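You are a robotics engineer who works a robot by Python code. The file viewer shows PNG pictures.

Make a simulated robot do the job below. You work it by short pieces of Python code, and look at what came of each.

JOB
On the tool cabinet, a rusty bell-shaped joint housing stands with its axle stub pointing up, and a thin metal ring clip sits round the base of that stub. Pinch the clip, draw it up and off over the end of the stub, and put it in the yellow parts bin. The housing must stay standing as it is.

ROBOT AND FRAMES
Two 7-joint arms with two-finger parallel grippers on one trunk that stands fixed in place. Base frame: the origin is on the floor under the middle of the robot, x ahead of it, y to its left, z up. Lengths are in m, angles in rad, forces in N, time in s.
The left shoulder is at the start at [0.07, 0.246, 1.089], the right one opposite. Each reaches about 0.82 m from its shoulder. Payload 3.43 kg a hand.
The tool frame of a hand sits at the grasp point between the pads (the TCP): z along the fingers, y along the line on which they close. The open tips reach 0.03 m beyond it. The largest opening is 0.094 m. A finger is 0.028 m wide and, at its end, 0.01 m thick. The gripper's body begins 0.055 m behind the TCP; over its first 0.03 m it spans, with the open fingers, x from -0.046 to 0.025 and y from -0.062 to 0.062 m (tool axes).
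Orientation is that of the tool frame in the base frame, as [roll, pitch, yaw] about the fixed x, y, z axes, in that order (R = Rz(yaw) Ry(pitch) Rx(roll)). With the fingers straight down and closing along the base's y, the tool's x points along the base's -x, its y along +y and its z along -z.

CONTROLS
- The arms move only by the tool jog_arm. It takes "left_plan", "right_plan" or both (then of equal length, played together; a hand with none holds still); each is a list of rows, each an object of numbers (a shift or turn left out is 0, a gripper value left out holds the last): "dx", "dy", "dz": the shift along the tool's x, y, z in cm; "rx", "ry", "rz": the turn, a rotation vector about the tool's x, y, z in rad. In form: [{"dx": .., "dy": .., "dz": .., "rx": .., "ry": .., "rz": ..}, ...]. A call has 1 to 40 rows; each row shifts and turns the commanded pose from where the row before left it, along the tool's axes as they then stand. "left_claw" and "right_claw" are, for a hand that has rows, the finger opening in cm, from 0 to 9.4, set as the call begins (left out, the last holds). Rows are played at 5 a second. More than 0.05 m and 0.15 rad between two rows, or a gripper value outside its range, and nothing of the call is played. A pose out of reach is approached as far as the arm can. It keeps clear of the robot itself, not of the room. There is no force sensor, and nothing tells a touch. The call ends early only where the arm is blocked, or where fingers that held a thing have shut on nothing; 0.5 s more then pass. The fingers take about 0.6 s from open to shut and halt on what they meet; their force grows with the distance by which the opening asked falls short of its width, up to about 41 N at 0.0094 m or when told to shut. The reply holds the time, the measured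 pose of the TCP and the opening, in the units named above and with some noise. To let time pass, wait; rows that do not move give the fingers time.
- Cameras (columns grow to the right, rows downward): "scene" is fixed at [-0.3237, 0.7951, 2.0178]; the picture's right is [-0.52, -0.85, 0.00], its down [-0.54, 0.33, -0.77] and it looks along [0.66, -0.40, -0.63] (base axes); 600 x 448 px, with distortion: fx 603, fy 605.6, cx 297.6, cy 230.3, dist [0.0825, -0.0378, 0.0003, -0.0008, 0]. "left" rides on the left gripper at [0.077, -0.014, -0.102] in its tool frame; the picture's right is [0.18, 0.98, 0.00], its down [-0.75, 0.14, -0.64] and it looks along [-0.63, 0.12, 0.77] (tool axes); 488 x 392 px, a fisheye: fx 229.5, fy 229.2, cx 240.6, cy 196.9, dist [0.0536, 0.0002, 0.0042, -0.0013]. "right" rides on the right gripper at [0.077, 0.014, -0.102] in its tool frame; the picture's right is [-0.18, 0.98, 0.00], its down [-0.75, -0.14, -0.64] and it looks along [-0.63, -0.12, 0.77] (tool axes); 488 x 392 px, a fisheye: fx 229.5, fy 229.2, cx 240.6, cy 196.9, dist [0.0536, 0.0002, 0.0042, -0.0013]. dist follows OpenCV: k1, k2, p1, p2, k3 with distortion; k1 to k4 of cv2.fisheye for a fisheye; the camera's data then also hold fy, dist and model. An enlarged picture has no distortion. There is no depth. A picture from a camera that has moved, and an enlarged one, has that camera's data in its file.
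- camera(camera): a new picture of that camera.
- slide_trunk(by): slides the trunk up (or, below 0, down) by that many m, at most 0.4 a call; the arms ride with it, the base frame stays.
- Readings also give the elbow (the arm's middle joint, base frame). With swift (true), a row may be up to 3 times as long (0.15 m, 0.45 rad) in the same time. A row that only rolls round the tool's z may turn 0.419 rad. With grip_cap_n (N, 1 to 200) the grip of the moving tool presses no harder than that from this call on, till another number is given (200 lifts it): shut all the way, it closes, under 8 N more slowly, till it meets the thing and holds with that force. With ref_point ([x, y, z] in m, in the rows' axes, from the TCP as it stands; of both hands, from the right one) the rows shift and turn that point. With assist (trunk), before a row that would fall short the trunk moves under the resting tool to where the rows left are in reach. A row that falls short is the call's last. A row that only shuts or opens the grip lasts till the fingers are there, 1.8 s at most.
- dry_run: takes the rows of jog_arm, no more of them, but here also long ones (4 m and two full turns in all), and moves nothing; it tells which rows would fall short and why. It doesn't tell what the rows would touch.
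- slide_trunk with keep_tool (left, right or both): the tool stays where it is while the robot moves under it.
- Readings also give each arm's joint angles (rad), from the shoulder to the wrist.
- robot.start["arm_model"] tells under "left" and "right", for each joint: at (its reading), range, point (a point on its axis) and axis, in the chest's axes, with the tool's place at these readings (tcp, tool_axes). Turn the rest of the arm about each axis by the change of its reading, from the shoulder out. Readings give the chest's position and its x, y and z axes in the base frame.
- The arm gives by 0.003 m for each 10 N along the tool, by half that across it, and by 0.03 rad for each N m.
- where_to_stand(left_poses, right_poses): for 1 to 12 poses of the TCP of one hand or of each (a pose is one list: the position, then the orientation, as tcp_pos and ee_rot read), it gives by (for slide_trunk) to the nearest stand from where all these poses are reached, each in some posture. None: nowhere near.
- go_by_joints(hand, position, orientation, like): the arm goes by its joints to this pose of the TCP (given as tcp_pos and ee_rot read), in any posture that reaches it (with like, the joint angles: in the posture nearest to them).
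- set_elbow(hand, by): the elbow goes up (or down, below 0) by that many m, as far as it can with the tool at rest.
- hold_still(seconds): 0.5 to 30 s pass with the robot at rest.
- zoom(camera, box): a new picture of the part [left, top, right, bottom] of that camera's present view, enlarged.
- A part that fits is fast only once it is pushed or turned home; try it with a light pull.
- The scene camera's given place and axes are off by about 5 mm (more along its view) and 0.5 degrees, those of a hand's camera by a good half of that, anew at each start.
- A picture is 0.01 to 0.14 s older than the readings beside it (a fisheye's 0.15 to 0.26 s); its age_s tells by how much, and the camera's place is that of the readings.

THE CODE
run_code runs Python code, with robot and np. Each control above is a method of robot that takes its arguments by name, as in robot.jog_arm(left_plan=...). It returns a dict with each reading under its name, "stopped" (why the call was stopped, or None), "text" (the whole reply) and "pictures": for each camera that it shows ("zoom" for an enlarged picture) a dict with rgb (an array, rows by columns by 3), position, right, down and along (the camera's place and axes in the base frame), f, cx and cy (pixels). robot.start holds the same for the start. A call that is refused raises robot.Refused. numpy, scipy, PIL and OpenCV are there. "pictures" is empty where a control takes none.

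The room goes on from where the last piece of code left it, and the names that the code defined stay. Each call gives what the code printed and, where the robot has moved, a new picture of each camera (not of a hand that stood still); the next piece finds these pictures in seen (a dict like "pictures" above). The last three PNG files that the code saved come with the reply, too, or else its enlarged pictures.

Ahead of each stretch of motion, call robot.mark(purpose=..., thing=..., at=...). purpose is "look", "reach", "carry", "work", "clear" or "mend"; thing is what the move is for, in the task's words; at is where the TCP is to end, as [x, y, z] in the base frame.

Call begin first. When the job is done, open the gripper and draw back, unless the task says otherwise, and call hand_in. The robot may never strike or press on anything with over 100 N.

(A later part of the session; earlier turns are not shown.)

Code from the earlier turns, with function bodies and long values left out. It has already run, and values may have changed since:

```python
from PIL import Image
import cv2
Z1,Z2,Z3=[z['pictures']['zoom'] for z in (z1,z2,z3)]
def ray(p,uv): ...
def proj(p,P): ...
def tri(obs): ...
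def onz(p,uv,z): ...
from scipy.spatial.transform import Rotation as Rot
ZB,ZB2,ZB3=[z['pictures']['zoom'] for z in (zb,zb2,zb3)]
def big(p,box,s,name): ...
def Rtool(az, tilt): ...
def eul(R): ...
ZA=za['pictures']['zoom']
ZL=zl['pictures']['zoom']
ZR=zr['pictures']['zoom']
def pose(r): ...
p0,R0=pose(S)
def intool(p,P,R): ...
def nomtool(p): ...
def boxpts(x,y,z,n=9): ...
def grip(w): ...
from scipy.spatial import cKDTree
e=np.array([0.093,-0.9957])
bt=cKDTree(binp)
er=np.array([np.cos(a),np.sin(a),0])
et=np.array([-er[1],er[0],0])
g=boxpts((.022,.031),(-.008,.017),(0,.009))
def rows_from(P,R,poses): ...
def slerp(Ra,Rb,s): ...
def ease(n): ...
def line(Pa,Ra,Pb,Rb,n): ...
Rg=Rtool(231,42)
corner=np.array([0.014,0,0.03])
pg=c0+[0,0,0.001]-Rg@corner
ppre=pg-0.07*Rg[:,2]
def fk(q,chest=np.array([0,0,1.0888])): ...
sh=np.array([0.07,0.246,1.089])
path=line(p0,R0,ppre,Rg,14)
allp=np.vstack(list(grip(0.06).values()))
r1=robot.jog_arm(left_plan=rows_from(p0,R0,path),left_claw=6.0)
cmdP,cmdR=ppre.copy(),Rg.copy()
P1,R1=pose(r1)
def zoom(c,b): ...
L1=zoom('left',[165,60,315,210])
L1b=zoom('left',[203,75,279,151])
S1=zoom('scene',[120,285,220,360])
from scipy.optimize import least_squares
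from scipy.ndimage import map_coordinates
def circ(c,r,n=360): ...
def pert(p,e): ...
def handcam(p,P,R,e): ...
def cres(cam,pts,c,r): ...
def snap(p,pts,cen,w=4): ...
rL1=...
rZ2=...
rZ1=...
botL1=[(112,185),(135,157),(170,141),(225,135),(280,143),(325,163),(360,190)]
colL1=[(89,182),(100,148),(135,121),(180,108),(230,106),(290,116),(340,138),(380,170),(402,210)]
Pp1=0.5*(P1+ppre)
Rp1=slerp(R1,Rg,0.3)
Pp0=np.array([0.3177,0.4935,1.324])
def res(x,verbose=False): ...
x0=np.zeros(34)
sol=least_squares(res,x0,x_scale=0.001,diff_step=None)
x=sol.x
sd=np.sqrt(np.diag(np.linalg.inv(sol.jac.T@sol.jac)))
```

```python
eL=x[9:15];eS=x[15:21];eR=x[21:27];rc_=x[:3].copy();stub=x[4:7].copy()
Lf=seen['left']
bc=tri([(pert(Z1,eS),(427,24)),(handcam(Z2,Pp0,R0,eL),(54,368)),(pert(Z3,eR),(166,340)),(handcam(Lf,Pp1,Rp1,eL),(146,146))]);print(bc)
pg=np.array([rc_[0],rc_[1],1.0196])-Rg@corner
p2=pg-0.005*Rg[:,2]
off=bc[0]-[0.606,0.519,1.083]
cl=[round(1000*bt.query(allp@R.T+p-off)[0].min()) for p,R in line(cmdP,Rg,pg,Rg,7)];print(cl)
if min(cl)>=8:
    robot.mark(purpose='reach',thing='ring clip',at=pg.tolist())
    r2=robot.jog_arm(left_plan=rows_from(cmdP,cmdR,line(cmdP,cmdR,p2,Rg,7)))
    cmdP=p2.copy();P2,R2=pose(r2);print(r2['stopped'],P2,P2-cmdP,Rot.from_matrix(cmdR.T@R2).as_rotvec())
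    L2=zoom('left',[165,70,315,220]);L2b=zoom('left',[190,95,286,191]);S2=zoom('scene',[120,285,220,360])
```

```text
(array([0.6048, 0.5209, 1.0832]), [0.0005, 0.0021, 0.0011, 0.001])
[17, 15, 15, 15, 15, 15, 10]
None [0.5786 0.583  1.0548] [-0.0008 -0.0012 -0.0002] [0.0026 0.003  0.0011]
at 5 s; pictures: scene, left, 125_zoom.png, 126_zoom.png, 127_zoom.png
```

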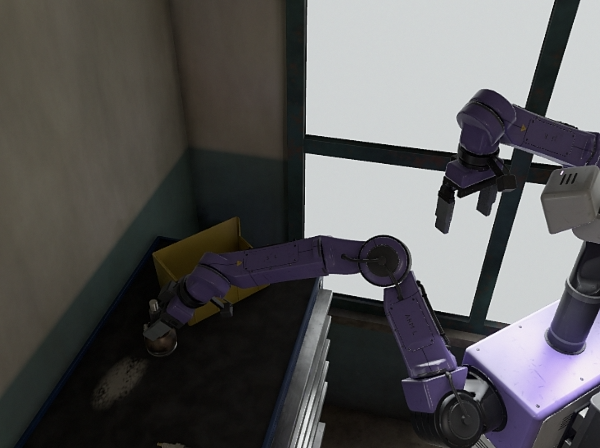

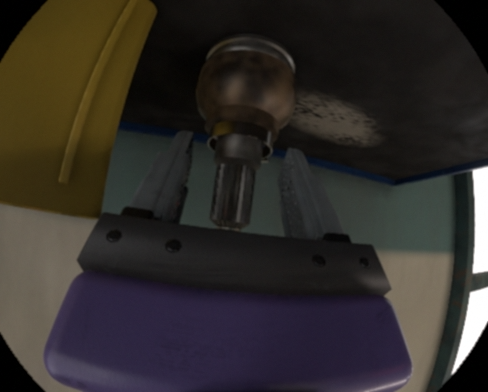

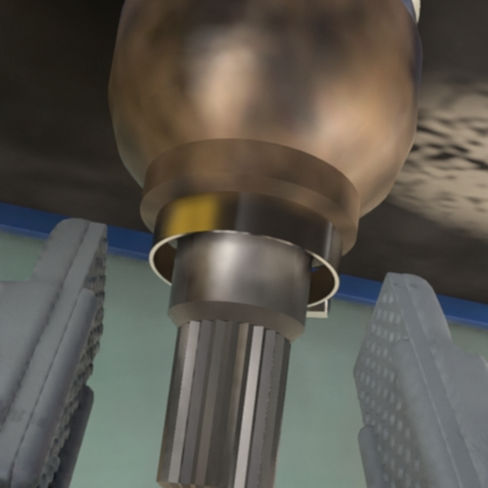

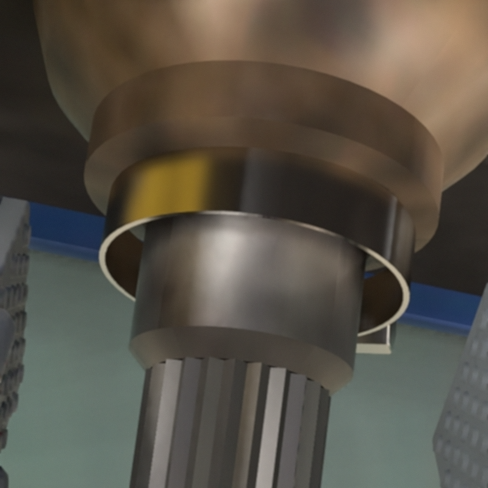

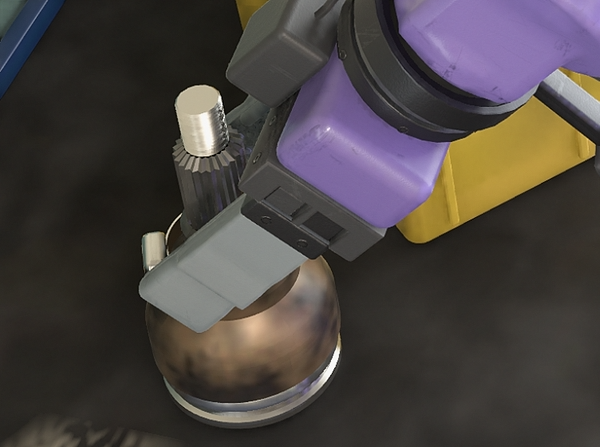

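```python
rL2=snap(L2b,[(130,297),(112,282),(101,258),(110,238),(140,221),(180,213),(230,212),(280,220),(330,233),(370,252),(397,274),(407,296),(395,319),(370,331)],(254,276))
botL2=[(109,200),(130,170),(170,153),(235,147),(300,156),(355,176),(395,200)]
Pp2=0.5*(P2+p2);Rp2=slerp(R2,Rg,0.3)
def res2(x,verbose=False):
    a=res(x[:34],verbose);c=x[:3];r=x[3];h=x[7];eL=x[9:15];eS=x[15:21];hw=x[33];d2=x[34:37];o={}
    cl=handcam(L2b,Pp2+d2,Rp2,eL)
    o['r2']=cres(cl,rL2,c,r);o['b2']=cres(cl,botL2,c-[0,0,h],r+.0004)/2
    fp=np.array([[hw,.037,.03],[-hw,.037,.03]])
    u2=proj(pert(S2,eS),fp@Rp2.T+Pp2+d2);u1=proj(pert(S1,eS),fp@Rp1.T+Pp1+x[30:33])
    o['fs2']=((u2-u1)-(-107,79)).ravel()/1.5
    f=lambda Z,y,ob:(proj(handcam(Z,np.zeros(3),np.eye(3),eL),np.array([[hw,y,0.03],[-hw,y,0.03]]))-ob).ravel()
    o['fl2']=np.concatenate([f(L2,-.03,[(107,223),(103,331)]),f(L2,.03,[(387,272),(353,374)])])/3
    o['p']=d2/.001
    if verbose:
        for k,v in o.items(): print(k,np.round(v,1))
    return np.concatenate([a]+list(o.values()))
sol2=least_squares(res2,np.r_[x,0,0,0],x_scale=0.001);x2=sol2.x;res2(x2,True)
cornerW=Pp2+x2[34:37]+Rp2@corner
ap=np.array([np.cos(np.radians(51)),np.sin(np.radians(51)),0]);lat=Rg[:,1];F=np.stack([ap,lat,[0,0,1]])
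print('ring',x2[:4],'h',x2[7],'top',x2[4:7])
print('ring bottom centre - corner (along, lateral, up) mm',1000*F@(x2[:3]-[0,0,x2[7]]-cornerW))
print('stub - ring',1000*F@(x2[4:7]-x2[:3]))
# independent: rays to the finger corners cut with the vertical plane through the ring centre
cl=handcam(L2,Pp2+x2[34:37],Rp2,x2[9:15])
im=cv2.resize(L2['rgb'],None,fx=2,fy=2,interpolation=cv2.INTER_CUBIC)
def draw(im,cam,P,col,s=2,r=1):
    for u in proj(cam,P): cv2.circle(im,(int(round((u[0]+.5)*s-.5)),int(round((u[1]+.5)*s-.5))),r,col,-1)
def overlay(im,cam):
    draw(im,cam,circ(x2[:3],x2[3],60),(0,255,0));draw(im,cam,circ(x2[:3]-[0,0,x2[7]],x2[3]+.0004,60),(255,0,0))
    draw(im,cam,cornerW+np.linspace(-.04,.04,41)[:,None]*lat,(0,255,255))
overlay(im,cl);Image.fromarray(im).save('a.png')
im=cv2.resize(S2['rgb'],None,fx=2,fy=2,interpolation=cv2.INTER_CUBIC);overlay(im,pert(S2,x2[15:21]));Image.fromarray(im).save('b.png')
```

```text
r1 [ 2.7  1.4 -0.6 -1.   0.1  2.4  1.2  0.4  0.7 -0.3 -1.2 -0.6  1.3  3.9]
r0 [-1.3 -0.8  0.1  1.2  1.6  1.6  0.4 -0.4 -1.1 -0.9  2. ]
rs [-0.5 -0.5  0.6 -1.7 -1.6 -0.4 -0.1  0.6  0.7  0.1 -1.1]
bot [-0.6 -0.3  0.3  0.6  0.6 -0.7 -1.3]
col [-1.7 -0.1  1.1  1.5  1.6  1.5  0.3 -1.1 -1.9]
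top [ 2.   0.5 -1.4 -1.4  0.5 -0.6 -1.9  1.1]
rr [-0.6  0.5]
fl [ 0.8 -0.6  0.5 -0.5 -0.4  0.2 -0.7  0.6  1.  -0.5  0.9  0.3 -0.5 -0.2
 -1.5 -1.4]
fs [ 0.7 -1.1 -0.6 -0.3  0.1  0.2]
fs1 [ 0.8 -1.5  0.7 -1.4]
pri [-1.1  1.   0.1  1.4  1.4 -0.1  1.5 -1.5  1.1 -0.2  1.4  1.5 -0.5  0.2
 -0.1 -0.3 -0.   0.5  2.6  0.6  1.  -1.6  0.  -0.2  0.3]
r2 [ 1.7  0.  -2.4 -1.5  1.   4.5  2.  -1.   1.1 -0.1 -1.9 -2.7  0.8  2.8]
b2 [-1.9 -2.3 -0.8  0.2  0.1 -0.9 -1. ]
fs2 [ 0.9 -1.1  1.5  0.2]
fl2 [ 1.2 -0.1  0.4  0.7 -0.4 -0.2 -0.9 -0.7]
p [-1.2 -0.4 -0.9]
ring [0.5878 0.5947 1.0266 0.0209] h 0.008235279674212373 top [0.5864 0.5926 1.0989]
ring bottom centre - corner (along, lateral, up) mm [ 5.6022 -0.5235 -3.9221]
stub - ring [-2.5186 -0.1837 72.3491]
at 5 s; pictures: a.png, b.png
```

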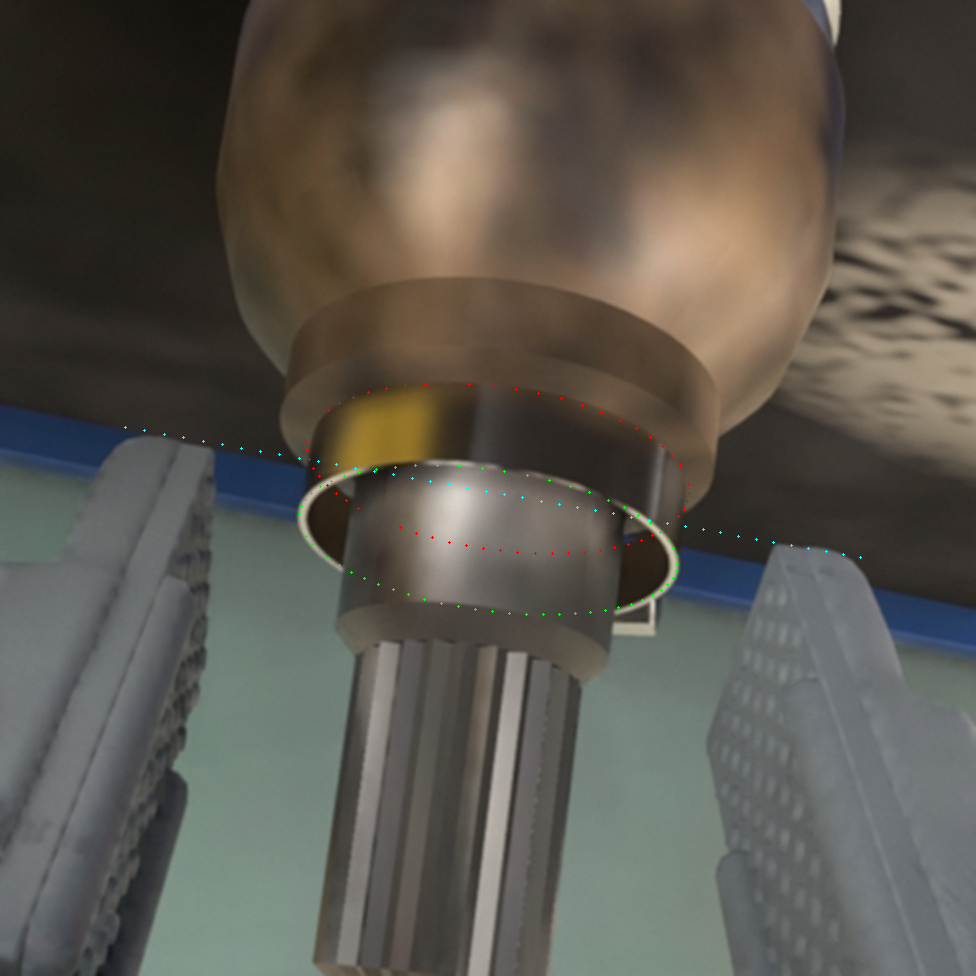

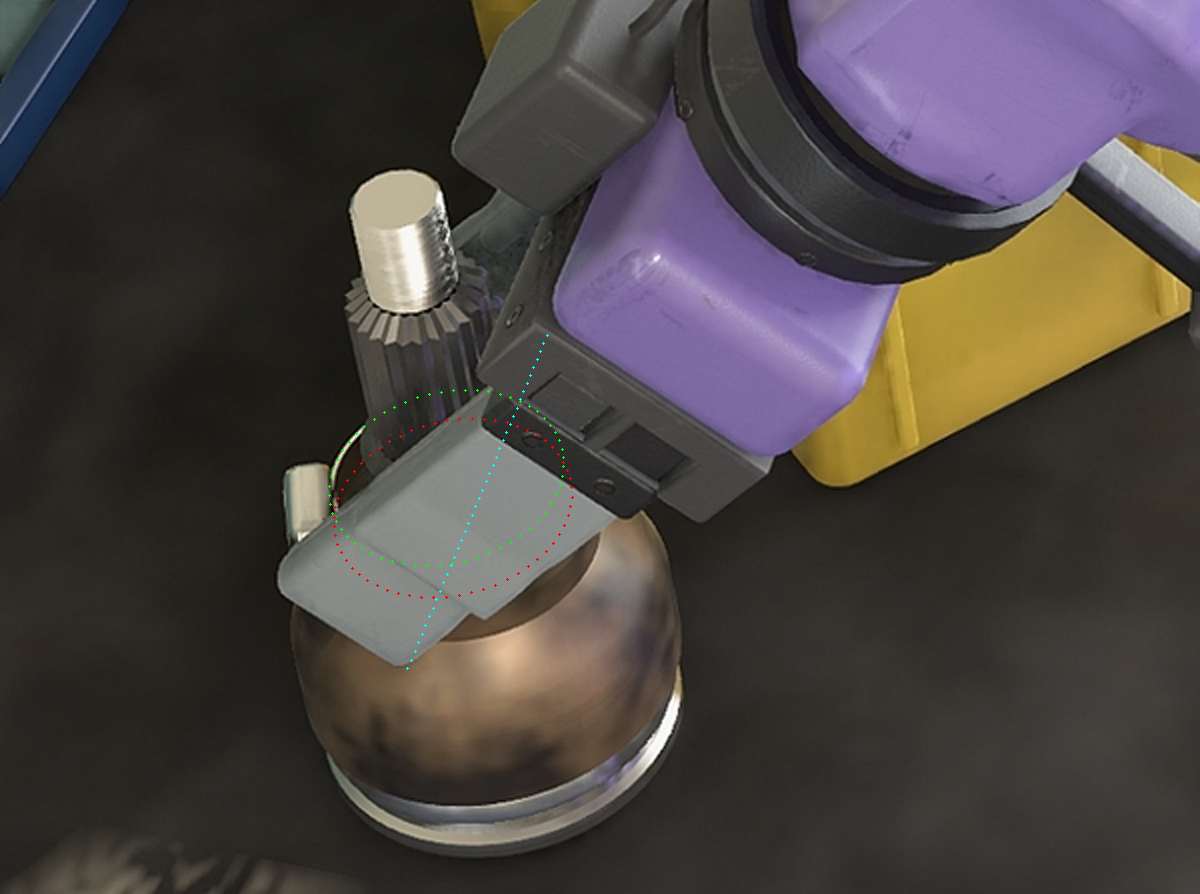

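```python
p3=cmdP+0.0050*ap-0.0005*lat+[0,0,-0.0029]
robot.mark(purpose='reach',thing='ring clip',at=p3.tolist())
r3=robot.jog_arm(left_plan=rows_from(cmdP,cmdR,line(cmdP,cmdR,p3,Rg,2)));cmdP=p3.copy()
P3,R3=pose(r3);print(r3['stopped'],1000*F@(P3-P2))
r4=robot.jog_arm(left_plan=[{'dz':0}],left_claw=0,grip_cap_n=12)
P4,R4=pose(r4);print(r4['stopped'],r4['left_gripper_width'],1000*F@(P4-P3))
L3=zoom('left',[165,70,315,220]);L3b=zoom('left',[190,95,286,191]);S3=zoom('scene',[120,285,220,360])
```

```text
None [ 5.2449 -2.1866 -3.8   ]
None 0.0401 [-0.1406  0.0148  0.1   ]
at 8 s; pictures: scene, left, 131_zoom.png, 132_zoom.png, 133_zoom.png
```

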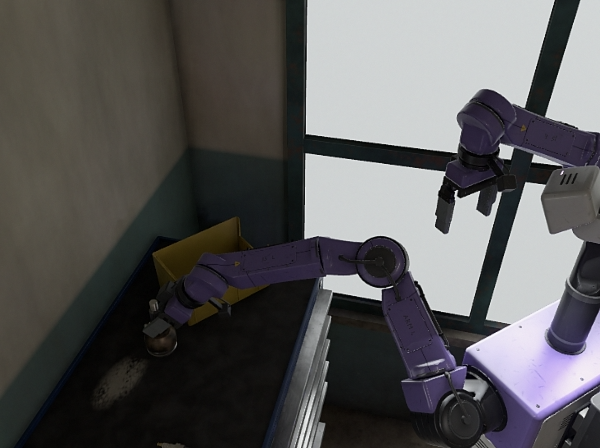

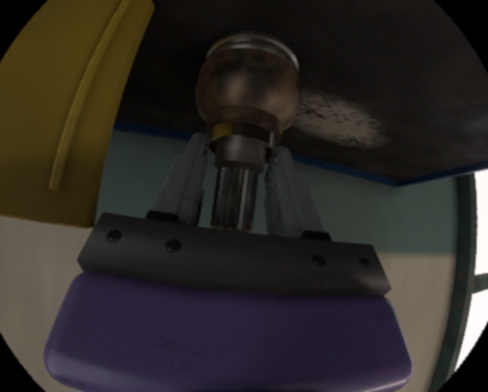

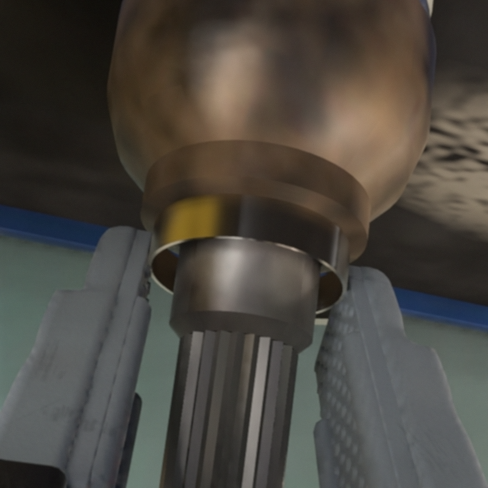

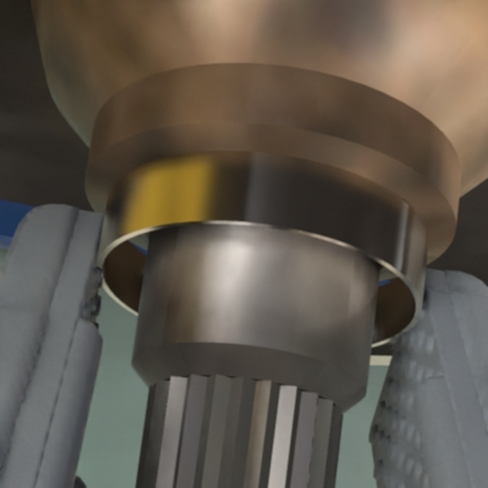

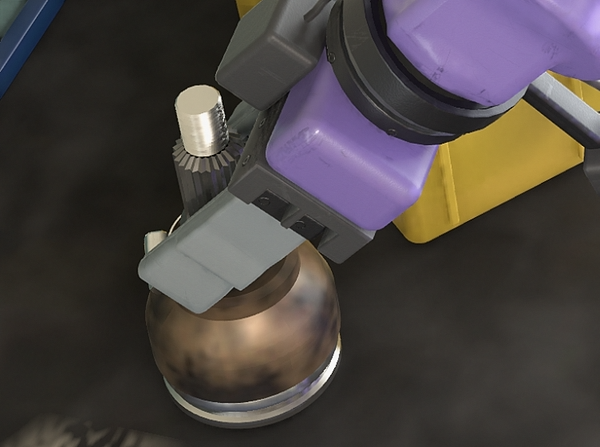

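```python
cen=-0.002*ap+0.001*lat
n=13
lift=[(cmdP+cen*min(1,(i+1)/3)+[0,0,0.105*s],Rg) for i,s in enumerate(ease(n))]
robot.mark(purpose='work',thing='ring clip, drawn up and off the axle stub',at=lift[-1][0].tolist())
r5=robot.jog_arm(left_plan=rows_from(cmdP,cmdR,lift));cmdP=lift[-1][0].copy()
P5,R5=pose(r5);print(r5['text'],1000*F@(P5-P4))
L4=zoom('left',[165,50,315,200]);S4=zoom('scene',[105,260,245,365])
```

```text
time_s: 11.2
left_tcp_pos: [0.5802, 0.5848, 1.1562]
left_ee_rot: [-3.138, 0.729, -2.253]
left_gripper_width: 0.0401
left_joint angles: [2.384, -0.134, -1.058, 1.286, 0.976, -0.932, 0.209]
left_elbow: [0.277, 0.2335, 1.2892]
right_tcp_pos: [0.2882, 0.0514, 1.328]
right_ee_rot: [3.142, 0.001, -3.14]
right_gripper_width: 0.0938
right_joint angles: [2.716, 0.028, 1.497, 1.084, 1.538, 2.679, -2.995]
right_elbow: [0.1918, -0.2237, 1.3515]
left joints allow a turn about the tool's z of: [4.363, -2.793]
trunk travel left (down, up): [-0.669, 0.171]
chest position: [0.0003, -0.0007, 1.0888]
chest axes: [[1.0, 0.0, -0.0001], [0.0, 1.0, -0.0002], [0.0001, 0.0002, 1.0]] [ -2.6985   2.0611 105.1   ]
at 11 s; pictures: scene, left, 136_zoom.png, 137_zoom.png
```

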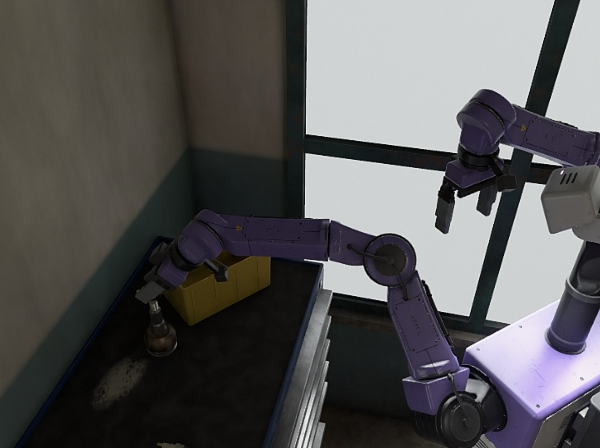

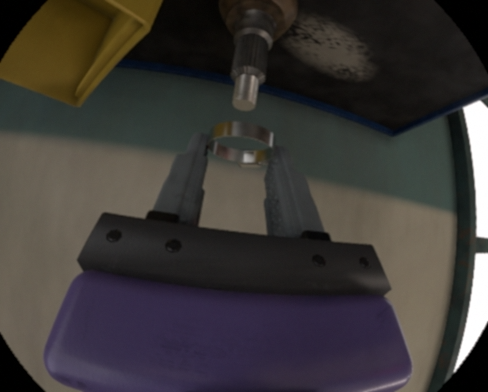

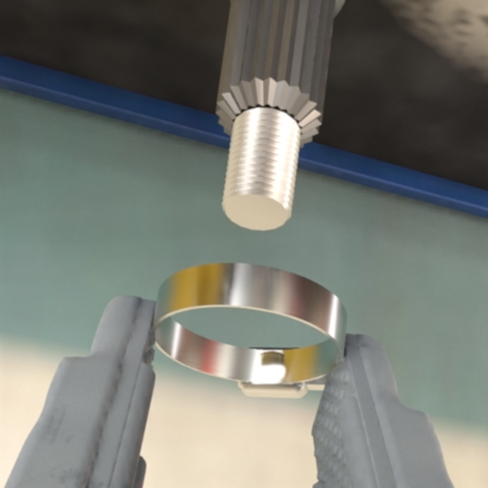

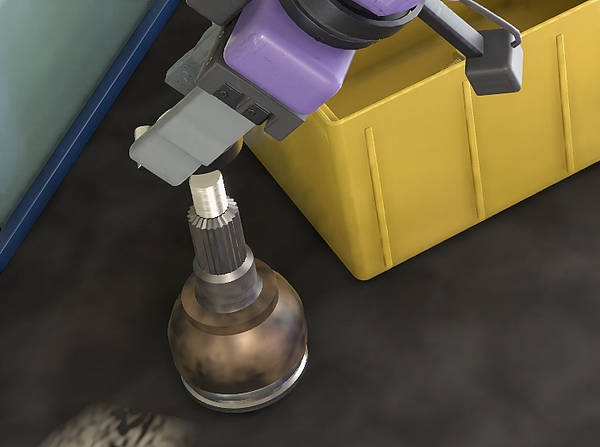

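```python
eL=x2[9:15];eS=x2[15:21];eR=x2[21:27]
S5=zoom('scene',[145,225,295,337]);Rz=zoom('right',[360,160,460,250])
L5=seen['left']
Ac=tri([(pert(Z1,eS),(427,24)),(handcam(Z2,Pp0,R0,eL),(54,368)),(pert(Z3,eR),(166,340)),(handcam(Lf,Pp1,Rp1,eL),(146,146))])
Bc=tri([(pert(ZB,eS),(68,160)),(pert(ZB2,eR),(292,352)),(handcam(L5,P5,R5,eL),(79,106))])
print(Ac,Bc, onz(pert(seen['scene'],eS),(270,285),0.96), onz(pert(seen['scene'],eS),(238,217),1.083),onz(pert(ZB,eS),(275,68),1.083))
A=Ac[0][:2];B=Bc[0][:2];C=B+0.228*e;D=A+0.228*e
n_=np.array([-e[1],e[0]])
def wall(a,b): return [[*(a+(b-a)*t),z] for t in np.linspace(0,1,80) for z in np.linspace(0.96,1.083,40)]
binp=np.array(wall(A,B)+wall(B,C)+wall(C,D)+wall(D,A)+wall(A+.012*e,B+.012*e)+wall(A+.004*n_,D+.004*n_)+wall(B-.004*n_,C-.004*n_));bt=cKDTree(binp)
allp=np.vstack(list(grip(0.06).values()))[::3]
out=[]
for az in (186,195,205,215):
  for tilt in (20,23,26,29):
    R=Rtool(az,tilt)
    for xx in (0.68,0.69,0.70,0.71):
      for yy in (0.41,0.43):
        zmin=None
        for z in np.arange(1.06,0.965,-0.005):
            p=np.array([xx,yy,z])-R@corner
            if bt.query(allp@R.T+p,distance_upper_bound=0.02)[0].min()<0.014: break
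            zmin=z
        w=np.array([xx,yy,1.10])-R@corner-0.19*R[:,2]
        if zmin: out.append((round(zmin,3),round(np.linalg.norm(w-sh),3),az,tilt,xx,yy))
for o in sorted([o for o in out if o[1]<0.612])[:15]: print(o)
```

```text
(array([0.6047, 0.5212, 1.083 ]), [0.0002, 0.003, 0.0014, 0.0015]) (array([0.7501, 0.5361, 1.0832]), [0.0027, 0.0012, 0.0016]) [0.6293 0.2964 0.96  ] [0.7692 0.3074 1.083 ] [0.7684 0.3512 1.083 ]
(np.float64(0.985), np.float64(0.61), 186, 23, 0.69, 0.41)
(np.float64(0.995), np.float64(0.596), 186, 29, 0.7, 0.41)
(np.float64(0.995), np.float64(0.604), 186, 26, 0.69, 0.43)
(np.float64(1.0), np.float64(0.599), 186, 26, 0.69, 0.41)
(np.float64(1.0), np.float64(0.609), 195, 23, 0.69, 0.41)
(np.float64(1.005), np.float64(0.593), 186, 29, 0.69, 0.43)
(np.float64(1.005), np.float64(0.602), 186, 29, 0.7, 0.43)
(np.float64(1.005), np.float64(0.606), 186, 23, 0.68, 0.43)
(np.float64(1.005), np.float64(0.607), 186, 26, 0.7, 0.41)
(np.float64(1.01), np.float64(0.587), 186, 29, 0.69, 0.41)
(np.float64(1.01), np.float64(0.595), 195, 29, 0.7, 0.41)
(np.float64(1.01), np.float64(0.6), 195, 29, 0.7, 0.43)
(np.float64(1.01), np.float64(0.601), 186, 23, 0.68, 0.41)
(np.float64(1.01), np.float64(0.603), 195, 26, 0.69, 0.43)
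(np.float64(1.01), np.float64(0.606), 195, 26, 0.7, 0.41)
at 11 s; pictures: 139_zoom.png, 140_zoom.png
```

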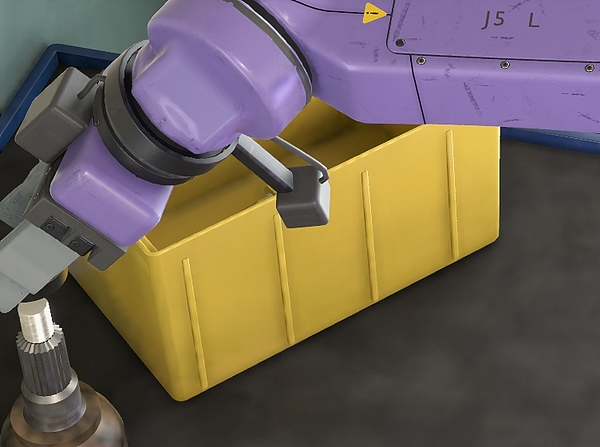

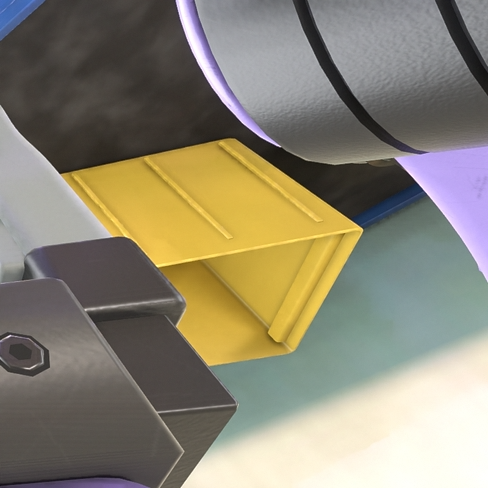

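```python
from scipy.interpolate import BSpline
Rb=Rtool(187,25);cs=cmdP+cmdR@corner;ce=np.array([0.692,0.422,0.990])
cp=np.array([cs,[0.625,0.53,1.128],[0.672,0.445,1.125],[0.688,0.422,1.09],[0.692,0.422,1.04],ce])
sp=BSpline(np.r_[0,0,0,np.linspace(0,1,4),1,1,1],cp,3);u=np.linspace(0,1,400);pts=sp(u);arc=np.r_[0,np.cumsum(np.linalg.norm(np.diff(pts,axis=0),axis=1))];arc/=arc[-1]
carry=[]
for s in ease(20):
    c=sp(np.interp(s,arc,u));t=min(1,s/0.68);t=0.5*t+0.5*(3*t*t-2*t**3);R=slerp(cmdR,Rb,t);carry.append((c-R@corner,R))
ringT=np.vstack([(circ([0,0,z],0.022,36))@Rg+corner for z in (-0.001,0.008)]+[(g[:,:1]*er+g[:,1:2]*et+g[:,2:]*[0,0,1])[::7]@Rg+corner])
flange=np.vstack([circ([0,0,z],0.038,60) for z in (-0.103,-0.12,-0.14)])
allp=np.vstack(list(grip(0.06).values())+[ringT,flange])
cl=[round(1000*bt.query(allp@R.T+p)[0].min()) for p,R in carry];print(cl)
print([round(float(np.linalg.norm(p-0.19*R[:,2]-sh)),3) for p,R in carry])
print([round(1000*np.linalg.norm(allp@R.T+p-stub,axis=1).min()) for p,R in carry[:7]])
rows=rows_from(cmdP,cmdR,carry);d=robot.dry_run(left_plan=rows)['text'];print(d)
if min(cl)>=13 and 'every row is in reach' in d:
    robot.mark(purpose='carry',thing='ring clip into the yellow parts bin',at=carry[-1][0].tolist())
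    r6=robot.jog_arm(left_plan=rows);cmdP,cmdR=carry[-1]
    P6,R6=pose(r6);print(r6['text'],P6-cmdP)
    L6=zoom('left',[140,40,340,240]);S6=zoom('scene',[135,215,295,365])
```

```text
[59, 53, 47, 43, 42, 41, 39, 37, 37, 40, 44, 45, 37, 35, 33, 33, 25, 16, 13, 13]
[0.537, 0.539, 0.541, 0.543, 0.547, 0.553, 0.56, 0.568, 0.576, 0.585, 0.593, 0.598, 0.597, 0.593, 0.589, 0.585, 0.582, 0.58, 0.578, 0.577]
[31, 27, 26, 29, 33, 44, 59]
every row is in reach
time_s: 15.7
left_tcp_pos: [0.6923, 0.4214, 1.0224]
left_ee_rot: [3.141, 0.437, -3.019]
left_gripper_width: 0.0401
left_joint angles: [2.199, -0.03, -0.656, 0.995, 1.056, -1.129, -0.185]
left_elbow: [0.3169, 0.2543, 1.2386]
right_tcp_pos: [0.2884, 0.0514, 1.3279]
right_ee_rot: [3.142, 0.001, -3.14]
right_gripper_width: 0.0938
right_joint angles: [2.717, 0.026, 1.496, 1.082, 1.538, 2.681, -2.997]
right_elbow: [0.1912, -0.223, 1.3508]
left joints allow a turn about the tool's z of: [2.967, -3.142]
trunk travel left (down, up): [-0.669, 0.171]
chest position: [0.0005, -0.0007, 1.0885]
chest axes: [[1.0, 0.0, -0.0003], [0.0, 1.0, -0.0002], [0.0003, 0.0002, 1.0]] [ 0.0003 -0.0006 -0.0007]
at 16 s; pictures: scene, left, 143_zoom.png, 144_zoom.png
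```

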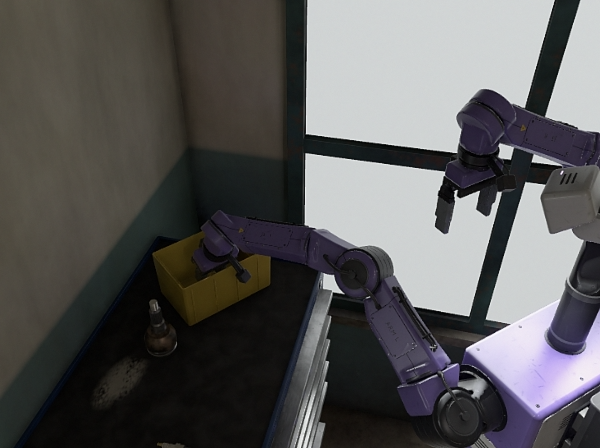

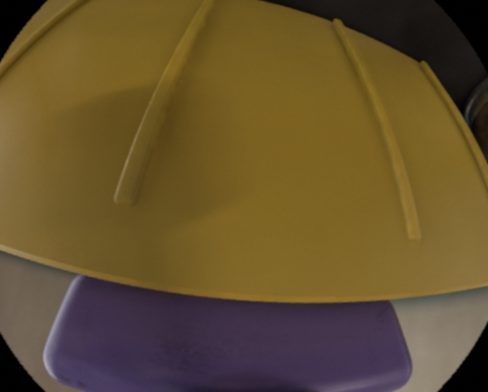

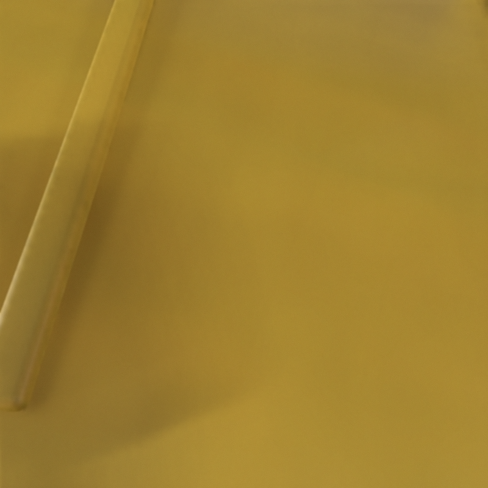

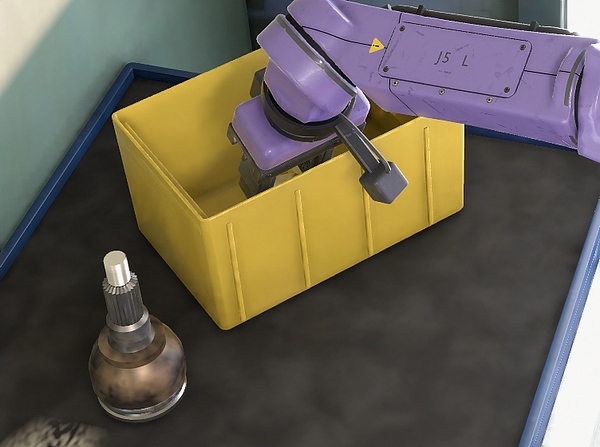

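```python
back=np.array([np.cos(np.radians(187)),np.sin(np.radians(187)),0])
up=[(cmdP+[0,0,0.165*s]+0.03*back*max(0,(s-0.35)/0.65)**2,cmdR) for s in ease(9)]
hp=np.vstack(list(grip(0.065).values())+[flange])
print([round(1000*bt.query(hp@R.T+p)[0].min()) for p,R in up])
rows=rows_from(cmdP,cmdR,up);print(robot.dry_run(left_plan=rows)['text'])
robot.mark(purpose='clear',thing='ring clip in the yellow parts bin',at=up[-1][0].tolist())
r7=robot.jog_arm(left_plan=[{'dz':0}],left_claw=6.5);print(r7['stopped'],r7['left_gripper_width'])
r8=robot.jog_arm(left_plan=rows);cmdP,cmdR=up[-1];print(r8['stopped'],r8['left_tcp_pos'])
L7=zoom('left',[160,10,320,170]);S7=zoom('scene',[130,200,330,350]);S8=zoom('scene',[110,285,210,365])
```

```text
[13, 24, 37, 38, 44, 59, 71, 79, 84]
every row is in reach
None 0.0653
None [0.6626, 0.4163, 1.1875]
at 19 s; pictures: scene, left, 149_zoom.png, 150_zoom.png, 151_zoom.png
```

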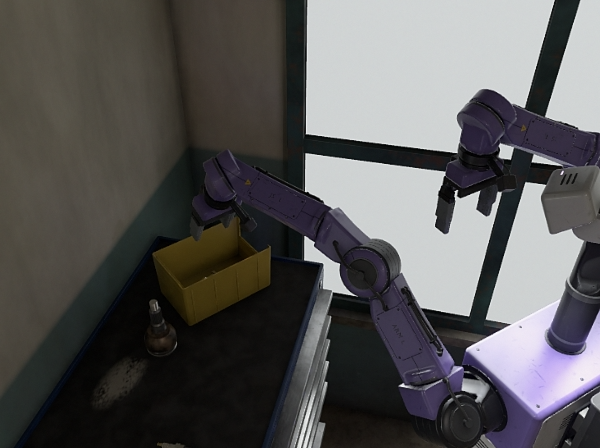

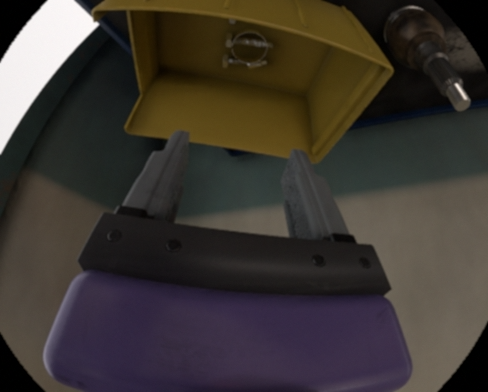

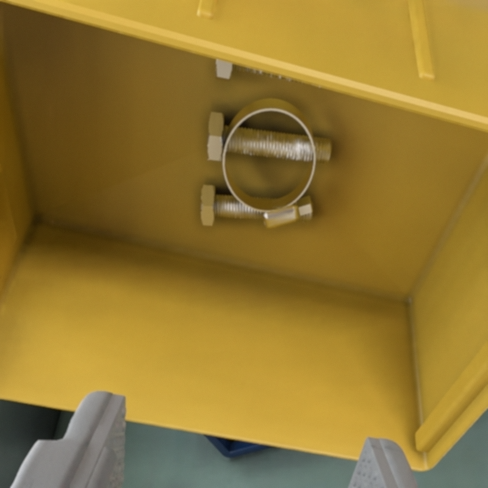

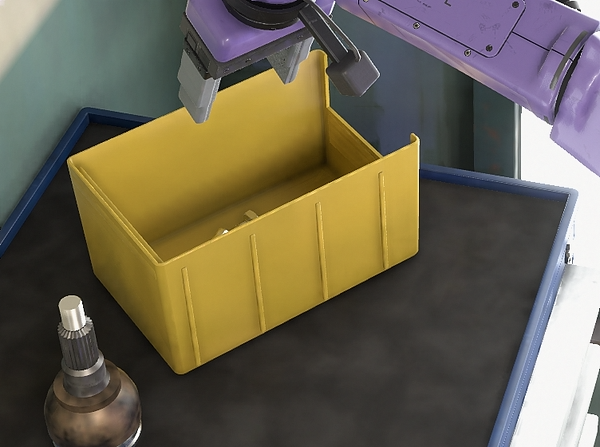

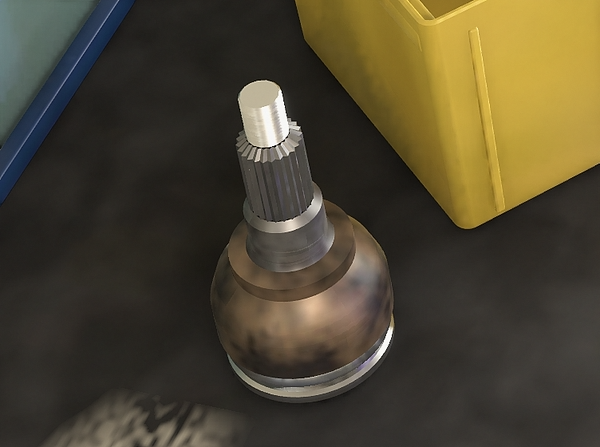

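Request:
hand_in()

```text
Handed in.
```

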